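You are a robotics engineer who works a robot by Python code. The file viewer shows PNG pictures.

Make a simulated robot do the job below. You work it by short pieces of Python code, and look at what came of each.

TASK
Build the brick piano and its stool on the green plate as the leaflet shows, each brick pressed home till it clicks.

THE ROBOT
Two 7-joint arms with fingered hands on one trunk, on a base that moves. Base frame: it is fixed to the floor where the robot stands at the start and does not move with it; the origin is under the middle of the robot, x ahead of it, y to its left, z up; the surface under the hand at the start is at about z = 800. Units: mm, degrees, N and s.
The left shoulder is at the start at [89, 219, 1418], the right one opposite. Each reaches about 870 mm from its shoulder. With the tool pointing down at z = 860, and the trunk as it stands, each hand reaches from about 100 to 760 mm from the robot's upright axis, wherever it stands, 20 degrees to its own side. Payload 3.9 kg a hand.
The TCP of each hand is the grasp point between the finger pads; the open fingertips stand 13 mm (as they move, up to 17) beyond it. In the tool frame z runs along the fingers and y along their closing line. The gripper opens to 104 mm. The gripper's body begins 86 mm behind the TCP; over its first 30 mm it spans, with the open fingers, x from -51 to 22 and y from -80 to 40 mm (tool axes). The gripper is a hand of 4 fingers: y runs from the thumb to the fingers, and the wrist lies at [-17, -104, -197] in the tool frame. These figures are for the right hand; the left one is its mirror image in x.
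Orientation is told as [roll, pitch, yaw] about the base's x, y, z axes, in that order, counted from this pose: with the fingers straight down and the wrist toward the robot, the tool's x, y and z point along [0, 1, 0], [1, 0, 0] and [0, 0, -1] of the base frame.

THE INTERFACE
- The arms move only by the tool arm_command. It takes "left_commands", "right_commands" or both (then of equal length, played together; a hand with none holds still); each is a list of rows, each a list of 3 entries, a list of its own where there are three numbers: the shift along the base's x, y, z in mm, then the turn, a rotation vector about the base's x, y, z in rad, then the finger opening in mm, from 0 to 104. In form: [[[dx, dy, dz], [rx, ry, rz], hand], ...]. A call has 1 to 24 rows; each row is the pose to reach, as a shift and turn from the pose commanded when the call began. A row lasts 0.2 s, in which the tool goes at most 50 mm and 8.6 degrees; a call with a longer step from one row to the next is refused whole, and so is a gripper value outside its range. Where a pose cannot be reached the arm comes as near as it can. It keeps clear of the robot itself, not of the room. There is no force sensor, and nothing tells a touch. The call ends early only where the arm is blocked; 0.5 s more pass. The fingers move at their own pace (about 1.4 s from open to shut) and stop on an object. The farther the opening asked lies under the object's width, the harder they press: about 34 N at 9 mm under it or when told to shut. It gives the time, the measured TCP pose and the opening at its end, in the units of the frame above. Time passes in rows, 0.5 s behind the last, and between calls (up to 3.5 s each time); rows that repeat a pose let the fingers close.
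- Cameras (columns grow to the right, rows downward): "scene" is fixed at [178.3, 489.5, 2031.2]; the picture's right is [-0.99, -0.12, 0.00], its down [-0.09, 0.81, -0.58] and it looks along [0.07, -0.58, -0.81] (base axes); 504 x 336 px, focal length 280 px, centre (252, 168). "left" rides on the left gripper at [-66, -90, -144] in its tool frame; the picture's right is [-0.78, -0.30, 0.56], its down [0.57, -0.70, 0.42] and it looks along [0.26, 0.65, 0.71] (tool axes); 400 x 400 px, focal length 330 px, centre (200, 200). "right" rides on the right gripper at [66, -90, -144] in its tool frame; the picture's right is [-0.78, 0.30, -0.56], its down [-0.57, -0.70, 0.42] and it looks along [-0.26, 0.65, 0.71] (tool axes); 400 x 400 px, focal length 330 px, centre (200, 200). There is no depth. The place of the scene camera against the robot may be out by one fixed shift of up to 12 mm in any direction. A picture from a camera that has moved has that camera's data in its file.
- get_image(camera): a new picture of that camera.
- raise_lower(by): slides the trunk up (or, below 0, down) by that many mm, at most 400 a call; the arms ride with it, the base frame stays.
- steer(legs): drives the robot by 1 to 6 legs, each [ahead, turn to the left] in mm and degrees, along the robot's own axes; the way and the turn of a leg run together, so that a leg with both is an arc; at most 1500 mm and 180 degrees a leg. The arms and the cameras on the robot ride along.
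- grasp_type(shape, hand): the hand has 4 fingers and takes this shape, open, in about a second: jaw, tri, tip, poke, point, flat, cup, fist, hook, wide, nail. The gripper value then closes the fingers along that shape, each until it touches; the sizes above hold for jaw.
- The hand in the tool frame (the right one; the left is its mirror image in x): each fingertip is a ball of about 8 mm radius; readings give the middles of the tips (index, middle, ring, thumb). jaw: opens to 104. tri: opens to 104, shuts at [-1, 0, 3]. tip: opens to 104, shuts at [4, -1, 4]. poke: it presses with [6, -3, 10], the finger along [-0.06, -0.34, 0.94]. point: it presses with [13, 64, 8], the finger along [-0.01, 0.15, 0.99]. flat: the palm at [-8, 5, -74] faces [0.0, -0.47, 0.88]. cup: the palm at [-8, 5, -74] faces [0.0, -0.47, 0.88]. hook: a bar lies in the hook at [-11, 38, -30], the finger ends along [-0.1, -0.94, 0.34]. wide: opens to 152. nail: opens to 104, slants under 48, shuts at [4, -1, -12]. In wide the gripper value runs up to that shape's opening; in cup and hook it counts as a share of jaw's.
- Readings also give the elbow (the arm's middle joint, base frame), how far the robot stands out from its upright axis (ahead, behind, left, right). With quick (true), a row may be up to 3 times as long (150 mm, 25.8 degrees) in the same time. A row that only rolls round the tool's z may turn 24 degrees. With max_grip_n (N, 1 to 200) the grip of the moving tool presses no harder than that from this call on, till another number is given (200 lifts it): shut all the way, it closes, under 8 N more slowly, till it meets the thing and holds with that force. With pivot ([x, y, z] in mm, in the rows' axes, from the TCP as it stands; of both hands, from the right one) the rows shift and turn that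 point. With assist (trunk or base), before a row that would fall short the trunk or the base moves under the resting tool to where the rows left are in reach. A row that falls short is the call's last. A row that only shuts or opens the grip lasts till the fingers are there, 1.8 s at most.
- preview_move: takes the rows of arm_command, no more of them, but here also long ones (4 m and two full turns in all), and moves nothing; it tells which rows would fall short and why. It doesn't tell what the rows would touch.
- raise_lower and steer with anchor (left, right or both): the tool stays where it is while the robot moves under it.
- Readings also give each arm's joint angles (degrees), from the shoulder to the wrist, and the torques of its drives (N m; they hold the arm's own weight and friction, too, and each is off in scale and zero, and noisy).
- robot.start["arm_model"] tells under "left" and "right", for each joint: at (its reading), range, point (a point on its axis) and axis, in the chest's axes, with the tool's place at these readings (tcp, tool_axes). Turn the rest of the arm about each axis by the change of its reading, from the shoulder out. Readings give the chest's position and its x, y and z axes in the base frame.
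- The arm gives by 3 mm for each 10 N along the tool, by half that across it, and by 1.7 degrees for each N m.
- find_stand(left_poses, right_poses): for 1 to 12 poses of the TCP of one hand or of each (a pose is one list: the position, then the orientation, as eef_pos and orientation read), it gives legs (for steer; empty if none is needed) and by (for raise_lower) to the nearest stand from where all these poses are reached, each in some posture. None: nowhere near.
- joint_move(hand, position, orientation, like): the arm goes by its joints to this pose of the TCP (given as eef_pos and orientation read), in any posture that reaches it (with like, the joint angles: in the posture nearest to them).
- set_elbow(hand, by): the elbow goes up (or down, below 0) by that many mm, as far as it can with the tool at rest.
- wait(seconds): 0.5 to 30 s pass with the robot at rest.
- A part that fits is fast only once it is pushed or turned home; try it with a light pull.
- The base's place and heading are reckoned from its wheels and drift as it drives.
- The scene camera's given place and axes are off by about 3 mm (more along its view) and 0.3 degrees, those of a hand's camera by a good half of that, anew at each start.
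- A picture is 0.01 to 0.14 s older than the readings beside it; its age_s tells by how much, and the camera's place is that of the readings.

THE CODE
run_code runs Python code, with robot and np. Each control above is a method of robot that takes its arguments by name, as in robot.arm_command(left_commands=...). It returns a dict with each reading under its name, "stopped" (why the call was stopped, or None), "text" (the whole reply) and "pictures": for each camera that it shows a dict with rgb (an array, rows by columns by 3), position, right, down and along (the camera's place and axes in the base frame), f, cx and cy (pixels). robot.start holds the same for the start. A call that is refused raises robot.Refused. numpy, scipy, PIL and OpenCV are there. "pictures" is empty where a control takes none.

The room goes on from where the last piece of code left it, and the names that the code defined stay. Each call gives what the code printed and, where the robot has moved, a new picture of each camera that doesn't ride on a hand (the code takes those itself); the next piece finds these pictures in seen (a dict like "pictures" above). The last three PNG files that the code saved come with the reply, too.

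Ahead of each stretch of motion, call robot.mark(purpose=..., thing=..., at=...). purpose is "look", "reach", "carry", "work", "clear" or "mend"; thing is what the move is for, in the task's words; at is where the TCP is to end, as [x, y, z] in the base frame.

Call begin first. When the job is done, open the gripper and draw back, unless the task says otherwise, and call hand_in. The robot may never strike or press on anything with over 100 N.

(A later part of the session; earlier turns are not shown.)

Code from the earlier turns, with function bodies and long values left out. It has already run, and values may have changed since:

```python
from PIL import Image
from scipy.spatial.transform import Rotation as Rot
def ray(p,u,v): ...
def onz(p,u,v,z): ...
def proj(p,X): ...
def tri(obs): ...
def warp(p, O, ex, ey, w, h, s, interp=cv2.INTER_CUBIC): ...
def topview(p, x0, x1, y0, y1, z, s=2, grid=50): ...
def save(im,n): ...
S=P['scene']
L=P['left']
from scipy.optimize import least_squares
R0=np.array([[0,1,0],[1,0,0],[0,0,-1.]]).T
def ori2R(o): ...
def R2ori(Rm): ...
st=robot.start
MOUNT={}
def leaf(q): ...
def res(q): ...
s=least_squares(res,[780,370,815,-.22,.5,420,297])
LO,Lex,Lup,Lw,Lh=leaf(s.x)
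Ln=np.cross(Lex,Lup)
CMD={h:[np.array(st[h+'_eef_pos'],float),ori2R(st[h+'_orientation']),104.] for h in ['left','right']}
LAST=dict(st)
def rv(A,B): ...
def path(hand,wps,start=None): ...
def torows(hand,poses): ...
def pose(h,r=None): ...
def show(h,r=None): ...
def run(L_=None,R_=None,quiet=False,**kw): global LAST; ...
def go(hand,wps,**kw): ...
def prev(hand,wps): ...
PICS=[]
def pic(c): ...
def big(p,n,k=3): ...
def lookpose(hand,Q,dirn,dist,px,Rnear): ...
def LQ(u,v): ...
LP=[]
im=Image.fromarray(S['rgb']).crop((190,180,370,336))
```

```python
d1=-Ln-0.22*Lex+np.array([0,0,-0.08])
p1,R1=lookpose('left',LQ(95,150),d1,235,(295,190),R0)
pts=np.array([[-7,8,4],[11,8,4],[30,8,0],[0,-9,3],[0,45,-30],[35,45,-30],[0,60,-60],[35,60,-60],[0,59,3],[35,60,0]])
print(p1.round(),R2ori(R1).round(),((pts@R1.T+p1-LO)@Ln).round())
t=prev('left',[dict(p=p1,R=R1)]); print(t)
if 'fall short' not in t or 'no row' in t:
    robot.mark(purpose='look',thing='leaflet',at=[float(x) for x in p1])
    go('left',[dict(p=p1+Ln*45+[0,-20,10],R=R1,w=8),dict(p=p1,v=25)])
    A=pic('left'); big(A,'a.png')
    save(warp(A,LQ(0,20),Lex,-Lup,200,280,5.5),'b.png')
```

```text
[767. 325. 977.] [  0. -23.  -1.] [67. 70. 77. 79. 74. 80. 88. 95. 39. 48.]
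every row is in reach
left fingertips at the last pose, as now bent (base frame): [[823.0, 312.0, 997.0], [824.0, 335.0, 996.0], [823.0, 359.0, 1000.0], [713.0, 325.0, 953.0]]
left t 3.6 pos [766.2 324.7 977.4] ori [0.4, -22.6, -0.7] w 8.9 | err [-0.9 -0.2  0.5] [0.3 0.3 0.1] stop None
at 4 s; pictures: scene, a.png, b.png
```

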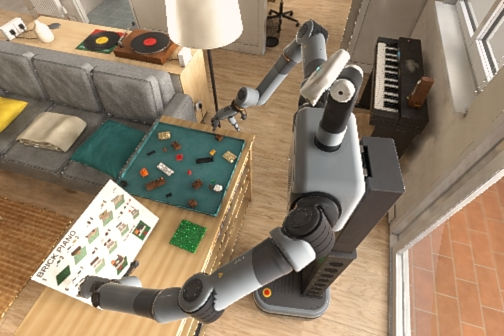

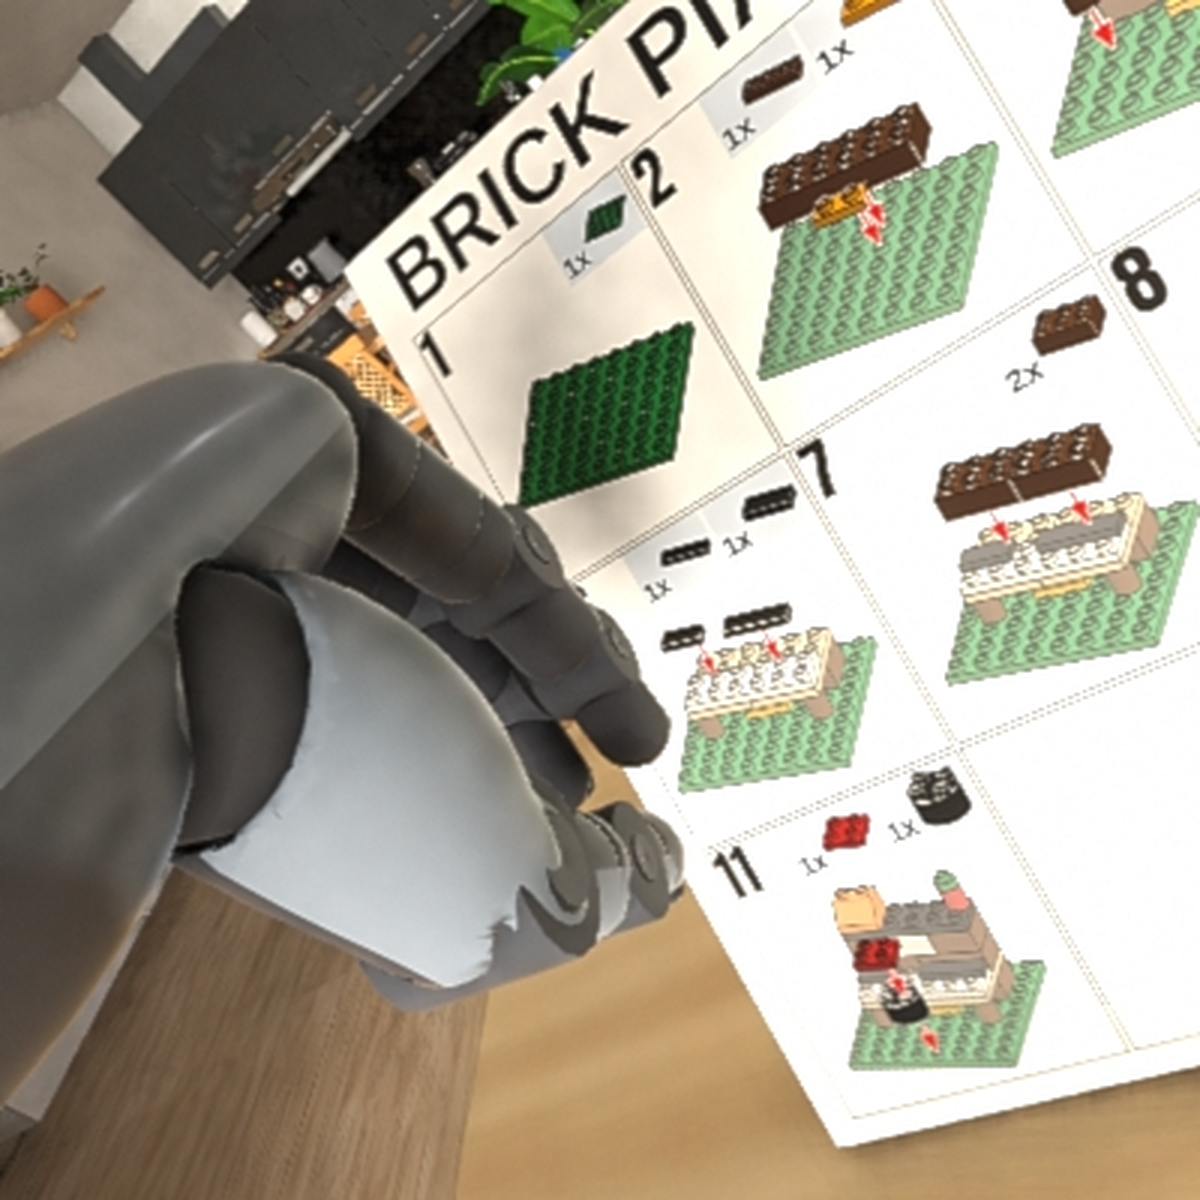

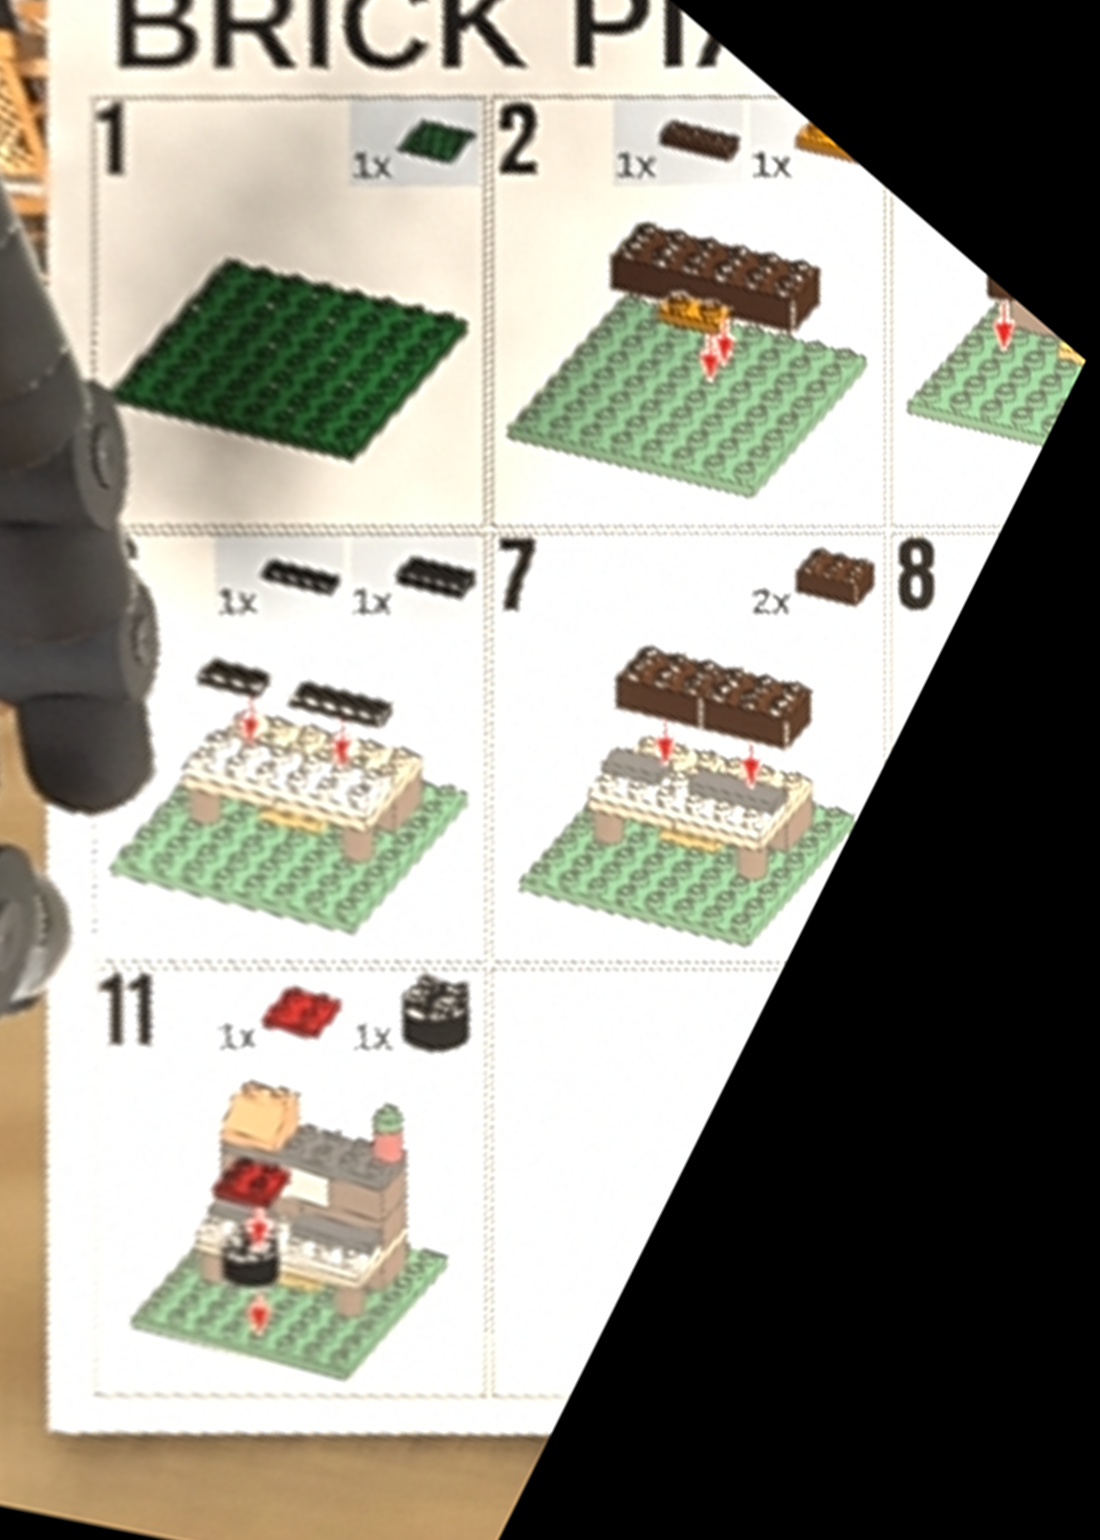

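```python
S1=pic('scene')
p2,R2=lookpose('left',LQ(235,135),-Ln-0.1*Lex,222,(295,190),R0)
print(p2.round(),R2ori(R2).round(),((pts@R2.T+p2-LO)@Ln).round())
robot.mark(purpose='look',thing='leaflet',at=[float(x) for x in p2])
go('left',[dict(p=p2,R=R2,v=35)])
B=pic('left')
save(warp(B,LQ(150,25),Lex,-Lup,200,270,5.5),'b.png')
save(topview(S1,330,980,-650,150,805,1.9),'a.png')
```

```text
[757. 193. 975.] [ -5. -26.  -3.] [49. 50. 55. 59. 57. 60. 74. 77. 22. 27.]
left t 4.9 pos [760.1 193.4 974.2] ori [-4.8, -26.2, -3.2] w 8.9 | err [ 2.6  0.9 -1. ] [ 0.2 -0.2  0.3] stop None
at 5 s; pictures: scene, b.png, a.png
```

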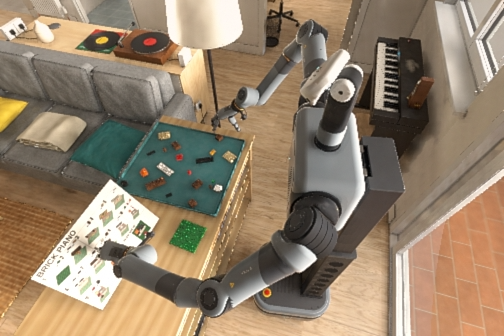

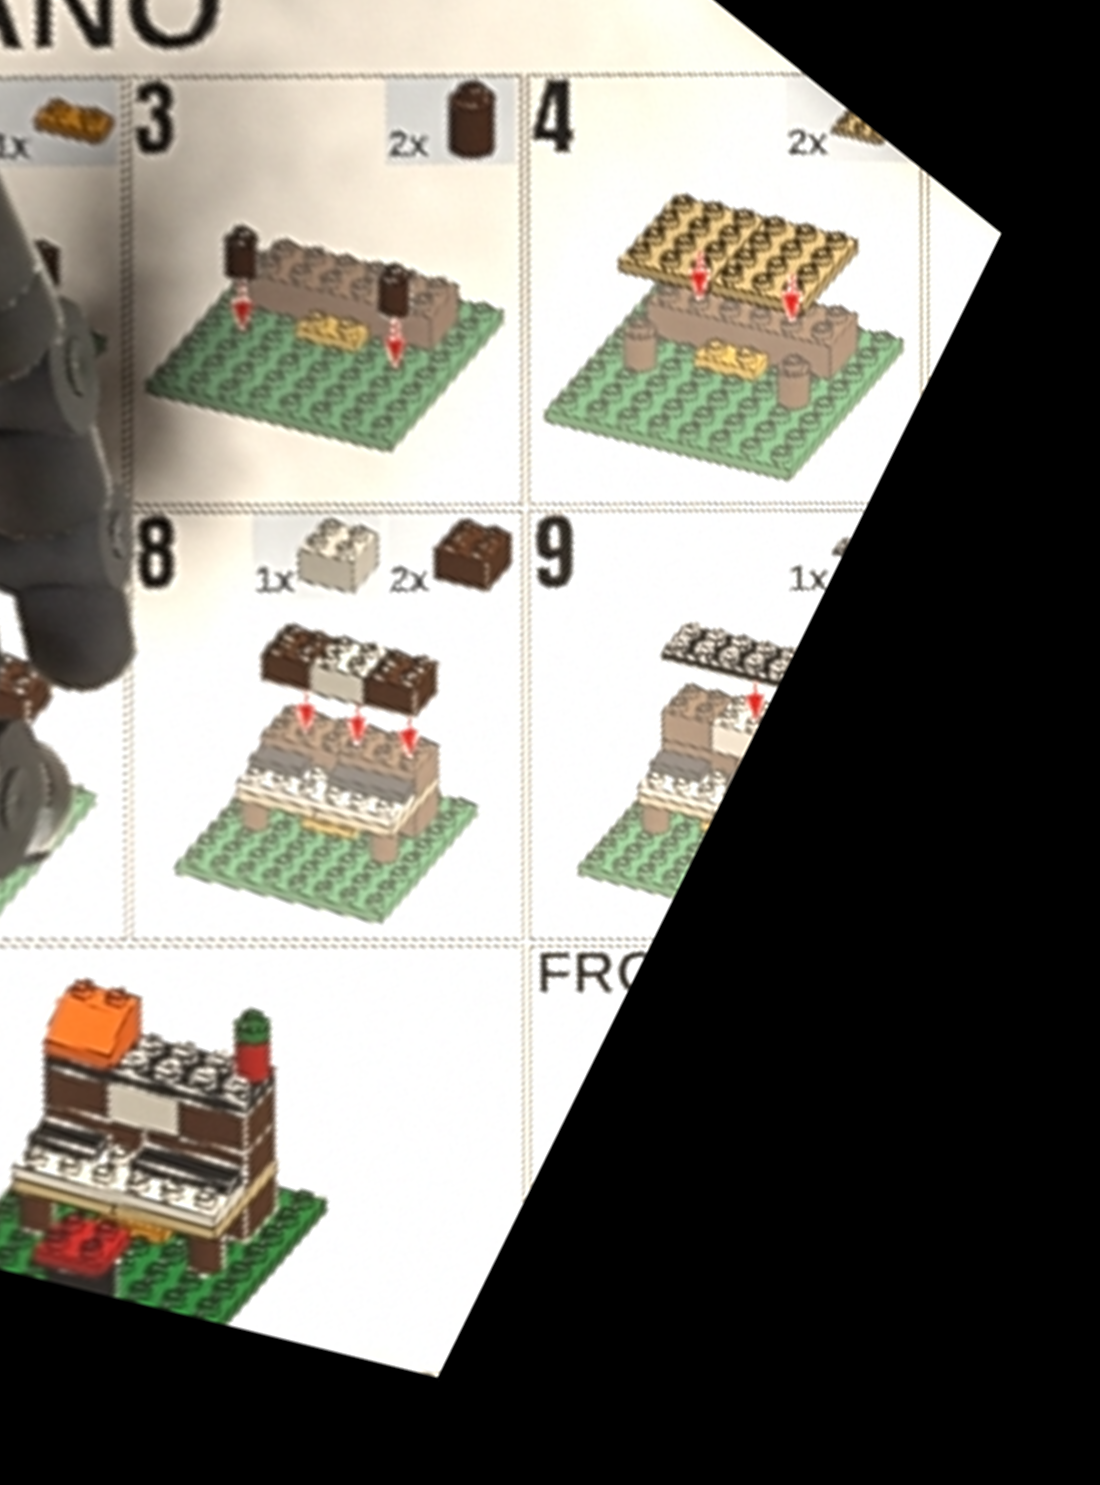

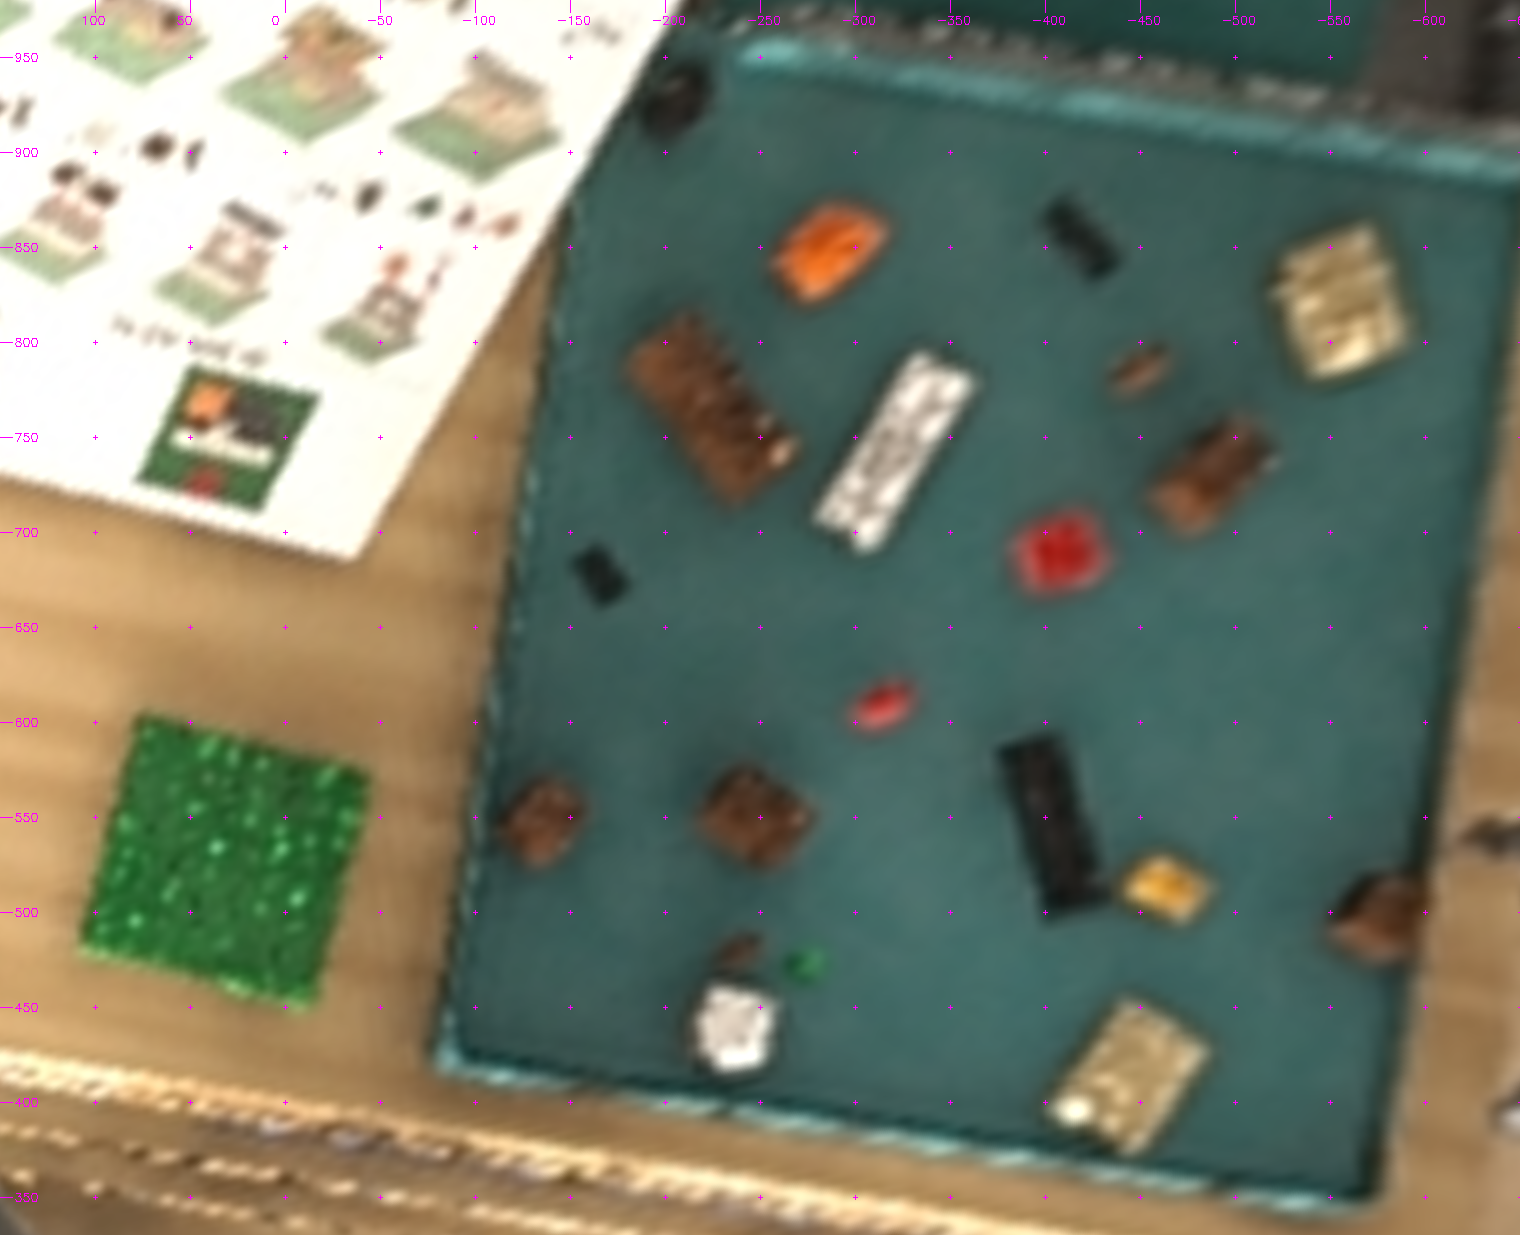

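```python
AM=robot.start['arm_model']
def fk(h,q):
    m=AM[h]; Rm=np.eye(3); t=np.zeros(3); pts=[]
    for i in range(7):
        a=np.array(m['axis'][i]); a=a/np.linalg.norm(a); p=np.array(m['point'][i])
        pts.append((Rm@p+t,Rm@a))
        Ri=Rot.from_rotvec(a*np.radians(q[i]-m['at'][i])).as_matrix()
        t=Rm@(p-Ri@p)+t; Rm=Rm@Ri
    return Rm@np.array(m['tcp'])+t, Rm@np.array(m['tool_axes']).T, pts
def ik(h,p,Rt,q0,it=60):
    rg=np.array(AM[h]['range'],float); lo=rg[:,0]+4; hi=rg[:,1]-4; lo[3]=15; q=np.clip(np.array(q0,float),lo,hi)
    for k in range(it):
        x,Rm,pts=fk(h,q); e=np.r_[p-x,200*rv(Rm,Rt)]
        if np.linalg.norm(e)<0.3: break
        J=np.array([np.r_[np.cross(a,x-o),200*a] for o,a in pts]).T
        for _ in range(2):
            dq=np.degrees(J.T@np.linalg.solve(J@J.T+400*np.eye(6),e))
            blk=((q<=lo+1e-6)&(dq<0))|((q>=hi-1e-6)&(dq>0))
            if not blk.any(): break
            J[:,blk]=0
        dq*=min(1,20/np.abs(dq).max()); q=np.clip(q+dq,lo,hi)
    return q,np.linalg.norm(e)
x,Rm,_=fk('left',LAST['left_joint angles']); print(x+LAST['chest position'],LAST['left_eef_pos'],LAST['chest position'])
def Rz(a): return Rot.from_euler('z',a,degrees=True).as_matrix()
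TG={'b26':(775,-212,-51),'yel':(523,-458,63),'legF':(790,-440,30),'legN':(485,-238,76),'tanN':(423,-438,-32),'tanF':(830,-550,17),'w26':(755,-310,60),'t2':(690,-163,-63),'t3':(865,-415,-55),'b23F':(735,-478,55),'b23N':(560,-243,-40),'b22R':(505,-565,0),'k26':(555,-397,-73),'or':(852,-280,30),'stool':(925,-197,0),'pl0':(560,30,-13.5),'pl90':(540,75,76.5),'top':(560,30,-13.5,890)}
def reach(h,stand,dz,tg):
    Rb=Rz(stand[2]); p=np.array([tg[0],tg[1],tg[3] if len(tg)>3 else 815.])
    pc=Rb.T@(p-[stand[0],stand[1],1407+dz]); Rt=Rb.T@ori2R([0,0,tg[2]])
    best=None
    for q0 in (AM[h]['at'],[40,60,-50,80,-60,30,60],[60,40,-30,60,0,0,0]):
        q,e=ik(h,pc,Rt,q0)
        if best is None or e<best[1]: best=(q,e)
        if e<1: break
    return best
for stand in [(100,0,0),(55,-150,20),(85,-120,0),(70,-130,10)]:
    print(stand)
    for k,tg in TG.items():
        print('  ',k,[int(reach('right',stand,dz,tg)[1]) for dz in (-100,-200,-280,-350)],end=';')
    print()
```

```text
[760.26251523 191.79371802 973.87711182] [760.1, 193.4, 974.2] [1.0, -1.8, 1405.6]
(100, 0, 0)
   b26 [0, 0, 0, 0];   yel [0, 0, 0, 0];   legF [20, 0, 0, 0];   legN [0, 0, 0, 0];   tanN [0, 0, 0, 21];   tanF [77, 48, 26, 17];   w26 [0, 0, 0, 0];   t2 [0, 0, 0, 0];   t3 [47, 3, 0, 0];   b23F [32, 4, 0, 0];   b23N [0, 0, 0, 0];   b22R [0, 0, 0, 0];   k26 [0, 0, 0, 0];   or [23, 0, 0, 0];   stool [61, 19, 0, 0];   pl0 [0, 0, 0, 0];   pl90 [0, 0, 0, 0];   top [0, 0, 0, 0];
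(55, -150, 20)
   b26 [0, 0, 0, 0];   yel [0, 0, 0, 0];   legF [0, 0, 0, 0];   legN [0, 0, 0, 0];   tanN [0, 7, 59, 76];   tanF [15, 0, 0, 0];   w26 [0, 0, 0, 0];   t2 [0, 0, 0, 0];   t3 [8, 0, 0, 0];   b23F [0, 0, 0, 0];   b23N [0, 0, 0, 0];   b22R [0, 0, 0, 0];   k26 [0, 0, 0, 0];   or [0, 0, 0, 0];   stool [49, 6, 0, 0];   pl0 [0, 0, 0, 0];   pl90 [0, 0, 0, 0];   top [0, 0, 0, 0];
(85, -120, 0)
   b26 [0, 0, 0, 0];   yel [0, 0, 0, 0];   legF [0, 0, 0, 0];   legN [0, 0, 0, 0];   tanN [0, 0, 29, 48];   tanF [41, 5, 0, 0];   w26 [0, 0, 0, 0];   t2 [0, 0, 0, 0];   t3 [47, 5, 0, 0];   b23F [2, 0, 0, 0];   b23N [0, 0, 0, 0];   b22R [0, 0, 0, 0];   k26 [0, 0, 0, 0];   or [25, 0, 0, 0];   stool [83, 51, 23, 12];   pl0 [0, 0, 0, 0];   pl90 [0, 0, 0, 0];   top [0, 0, 0, 0];
(70, -130, 10)
   b26 [0, 0, 0, 0];   yel [0, 0, 0, 0];   legF [0, 0, 0, 0];   legN [0, 0, 0, 0];   tanN [0, 0, 45, 63];   tanF [27, 0, 0, 0];   w26 [0, 0, 0, 0];   t2 [0, 0, 0, 0];   t3 [25, 0, 0, 0];   b23F [0, 0, 0, 0];   b23N [0, 0, 0, 0];   b22R [0, 0, 0, 0];   k26 [0, 0, 0, 0];   or [6, 0, 0, 0];   stool [65, 23, 3, 0];   pl0 [0, 0, 0, 0];   pl90 [0, 0, 0, 0];   top [0, 0, 0, 0];
at 5 s; pictures: none, as the robot has not moved
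```

```python
az,el=np.radians(100),np.radians(28)
dv=-np.array([np.cos(az)*np.cos(el),np.sin(az)*np.cos(el),np.sin(el)])
pV,RV=lookpose('left',[558,35,842],dv,300,(295,135),ori2R([0,-30,-80]))
print(pV.round(),R2ori(RV).round(), (pV+RV@MOUNT['left'][0]).round())
box=np.array([[x,y,z] for x in(-25,51) for y in(-69,60) for z in (-129,-40)]+[[x,y,12] for x in(-15,40) for y in (-17,17)]+[[17,-104,-197]])
print((box@RV.T+pV).round())
off=np.array([-100,0,230.])
print(prev('left',[dict(p=CMD['left'][0]+Ln*80),dict(p=pV+off,R=RV)]))
print(prev('right',[dict(p=np.array([523,-458,880])+off,R=ori2R([0,0,63]))]))
q,e=ik('left',pV+off-[0,0,1407],RV,LAST['left_joint angles']); print(q.round(),e,fk('left',q)[2][3][0]+[100,0,1407-230])
q,e=ik('right',np.array([523,-458,880])+off-[0,0,1407],ori2R([0,0,63]),LAST['right_joint angles']); print(q.round(),e,fk('right',q)[2][3][0]+[100,0,1407-230])
```

```text
[611. 182. 881.] [  2. -21. -77.] [512. 296. 983.]
[[ 558.  282.  977.]
 [ 569.  252.  894.]
 [ 584.  164. 1022.]
 [ 595.  134.  939.]
 [ 632.  299.  980.]
 [ 642.  270.  896.]
 [ 658.  182. 1025.]
 [ 669.  152.  942.]
 [ 595.  190.  864.]
 [ 602.  159.  876.]
 [ 648.  202.  866.]
 [ 655.  171.  878.]
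 [ 584.  346. 1030.]]
every row is in reach
left fingertips at the last pose, as now bent (base frame): [[507.0, 167.0, 1111.0], [525.0, 171.0, 1112.0], [545.0, 176.0, 1116.0], [509.0, 192.0, 1104.0]]
every row is in reach
right fingertips at the last pose, as now bent (base frame): [[439.0, -400.0, 1107.0], [460.0, -410.0, 1106.0], [481.0, -422.0, 1110.0], [395.0, -512.0, 1109.0]]
[ 104.   72. -133.   98. -160.  -39. -120.] 0.01755485668921991 [ 372.34712063  422.93402981 1291.89623195]
[-11. 105. -27.  90. -24.  53.  76.] 0.2962216255782703 [ 187.22635883 -506.99371892 1234.60270493]
at 5 s; pictures: scene
```

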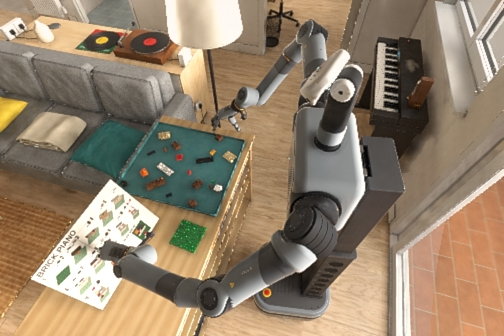

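```python
def sync(h=None):
    for k in ([h] if h else ['left','right']):
        p,Rm=pose(k); CMD[k][0]=p; CMD[k][1]=Rm
robot.mark(purpose='reach',thing='yellow 1x2 plate',at=[523,-458,880])
LAST=robot.grasp_type(shape='nail',hand='right'); print(LAST['right_fingertips'],LAST['right_width'])
lp=path('left',[dict(p=CMD['left'][0]+Ln*70+[0,0,20],R=ori2R([-4,-25,-20])),dict(p=pV+off,R=RV)])
rp=path('right',[dict(p=np.array([523,-458,880])+off,R=ori2R([0,0,63]),w=46,n=len(lp))])
run(lp,rp)
LAST=robot.steer(legs=[[100,0]]); print(LAST['text'])
A1=pic('left'); A2=pic('right'); big(A1,'a.png'); big(A2,'b.png')
```

```text
[[11.4, 58.1, 3.1], [-10.5, -3.1, -40.5], [-30.5, -7.3, -51.3], [-0.9, -59.4, 1.3]] 98.2
left t 10.1 pos [ 513.2  180.3 1111.8] ori [2.3, -20.6, -77.2] w 8.9 | err [ 1.8 -1.3  0.5] [-0.1 -0.   0.3] stop None
right t 10.1 pos [ 423.  -458.8 1109. ] ori [0.2, 0.1, 63.0] w 45.2 | err [ 0.  -0.8 -1. ] [ 0.   0.2 -0. ] stop None
time: 11.8
left_eef_pos: [615.3, 178.3, 1109.2]
left_orientation: [2.0, -20.5, -77.7]
left_width: 8.9
left_shape: jaw
left_fingertips: [[-8.1, 12.2, 3.7], [10.9, 12.3, 3.2], [31.1, 11.6, 1.3], [0.1, -13.3, 3.1]]
left_joint angles: [103.2, 73.3, -130.7, 98.5, -162.6, -38.2, -117.7]
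left_joint torques: [14.7, 4.0, 5.27, -2.17, 0.32, -0.6, -0.03]
left_elbow: [369.4, 427.1, 1519.1]
right_eef_pos: [523.9, -458.0, 1107.9]
right_orientation: [0.4, 0.1, 62.8]
right_width: 45.3
right_shape: nail
right_fingertips: [[9.7, 29.5, -11.7], [-11.2, -2.7, -46.0], [-30.0, -7.1, -54.4], [1.2, -31.4, -13.0]]
right_joint angles: [-24.2, 90.8, 11.4, 102.7, 124.8, -61.2, -69.6]
right_joint torques: [5.99, 12.19, 8.52, -0.2, 0.04, -0.02, -0.1]
right_elbow: [155.7, -514.1, 1412.0]
trunk travel left (down, up): [-857.0, 83.0]
robot x, y, heading: [98.5, -0.8, 0.1]
stands out: [578.0, 235.0, 504.0, 612.0]
chest position: [102.9, -1.0, 1404.9]
chest axes: [[1.0, -0.0013, -0.0038], [0.0013, 1.0, 0.0001], [0.0038, -0.0001, 1.0]]
at 12 s; pictures: scene, a.png, b.png
```

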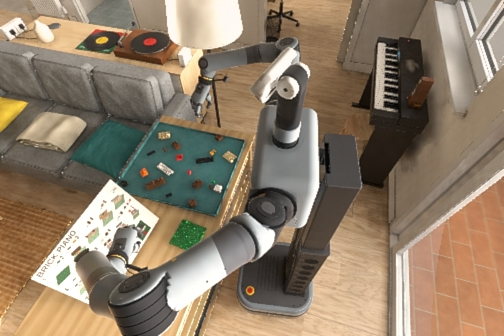

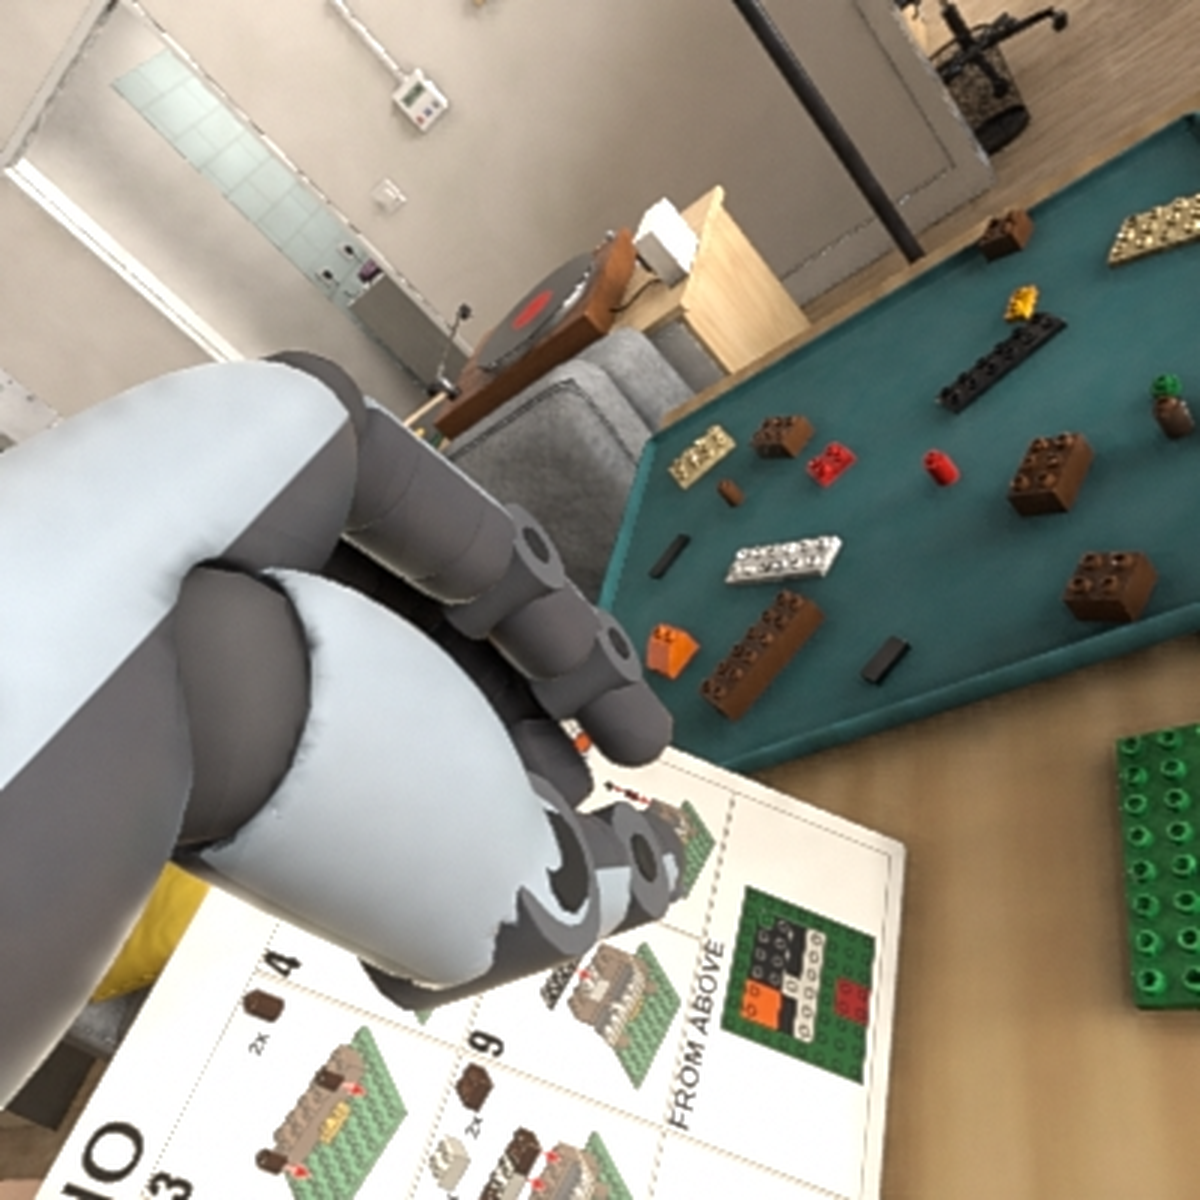

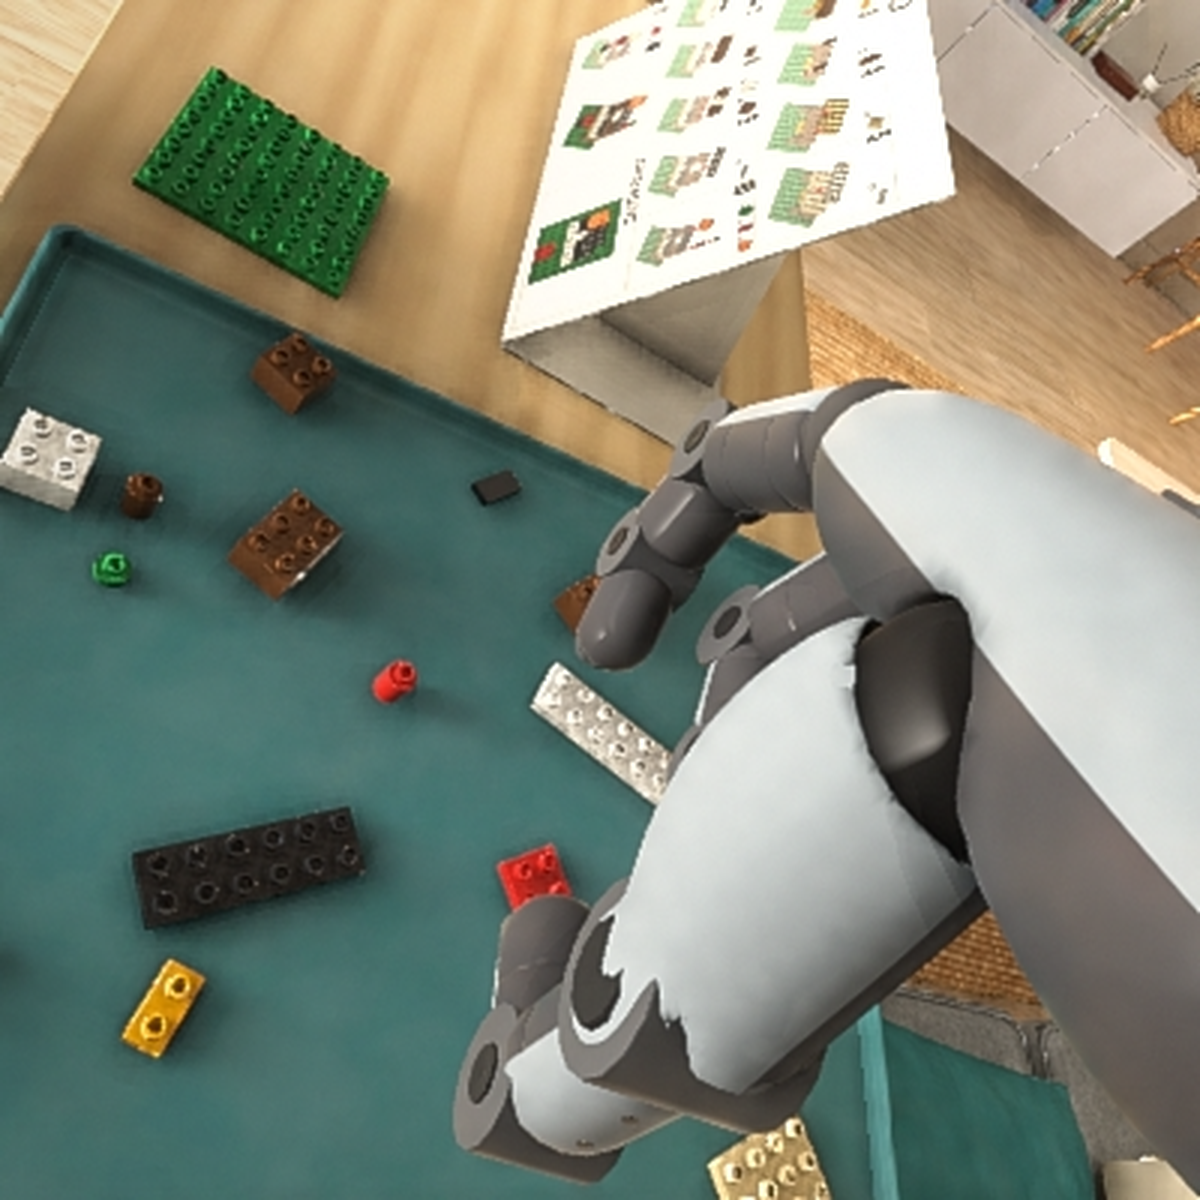

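```python
LAST=robot.raise_lower(by=-230); print(LAST['text'])
sync()
B1=pic('left'); B2=pic('right'); big(B1,'a.png'); big(B2,'b.png')
```

```text
time: 15.1
left_eef_pos: [610.7, 178.1, 882.8]
left_orientation: [2.3, -20.7, -77.7]
left_width: 8.9
left_shape: jaw
left_fingertips: [[-8.1, 12.2, 3.7], [10.9, 12.3, 3.2], [31.1, 11.6, 1.3], [0.1, -13.3, 3.1]]
left_joint angles: [103.1, 73.4, -130.6, 98.6, -162.6, -38.1, -117.7]
left_joint torques: [13.98, 3.0, 5.44, -2.35, 0.38, -0.48, -0.06]
left_elbow: [368.7, 427.8, 1289.0]
right_eef_pos: [519.4, -458.9, 880.0]
right_orientation: [0.2, 0.2, 62.8]
right_width: 45.3
right_shape: nail
right_fingertips: [[9.7, 29.5, -11.7], [-11.2, -2.7, -46.0], [-30.0, -7.1, -54.4], [1.2, -31.4, -13.0]]
right_joint angles: [-24.1, 90.7, 11.4, 102.8, 124.6, -61.2, -69.5]
right_joint torques: [5.77, 11.26, 8.26, 0.27, -0.13, 0.22, -0.15]
right_elbow: [154.2, -514.1, 1186.0]
trunk travel left (down, up): [-627.0, 313.0]
robot x, y, heading: [98.0, -0.8, 0.1]
stands out: [573.0, 235.0, 505.0, 611.0]
chest position: [98.1, 0.9, 1174.8]
chest axes: [[1.0, -0.0013, -0.0001], [0.0013, 1.0, 0.0], [0.0001, 0.0, 1.0]]
at 15 s; pictures: scene, a.png, b.png
```

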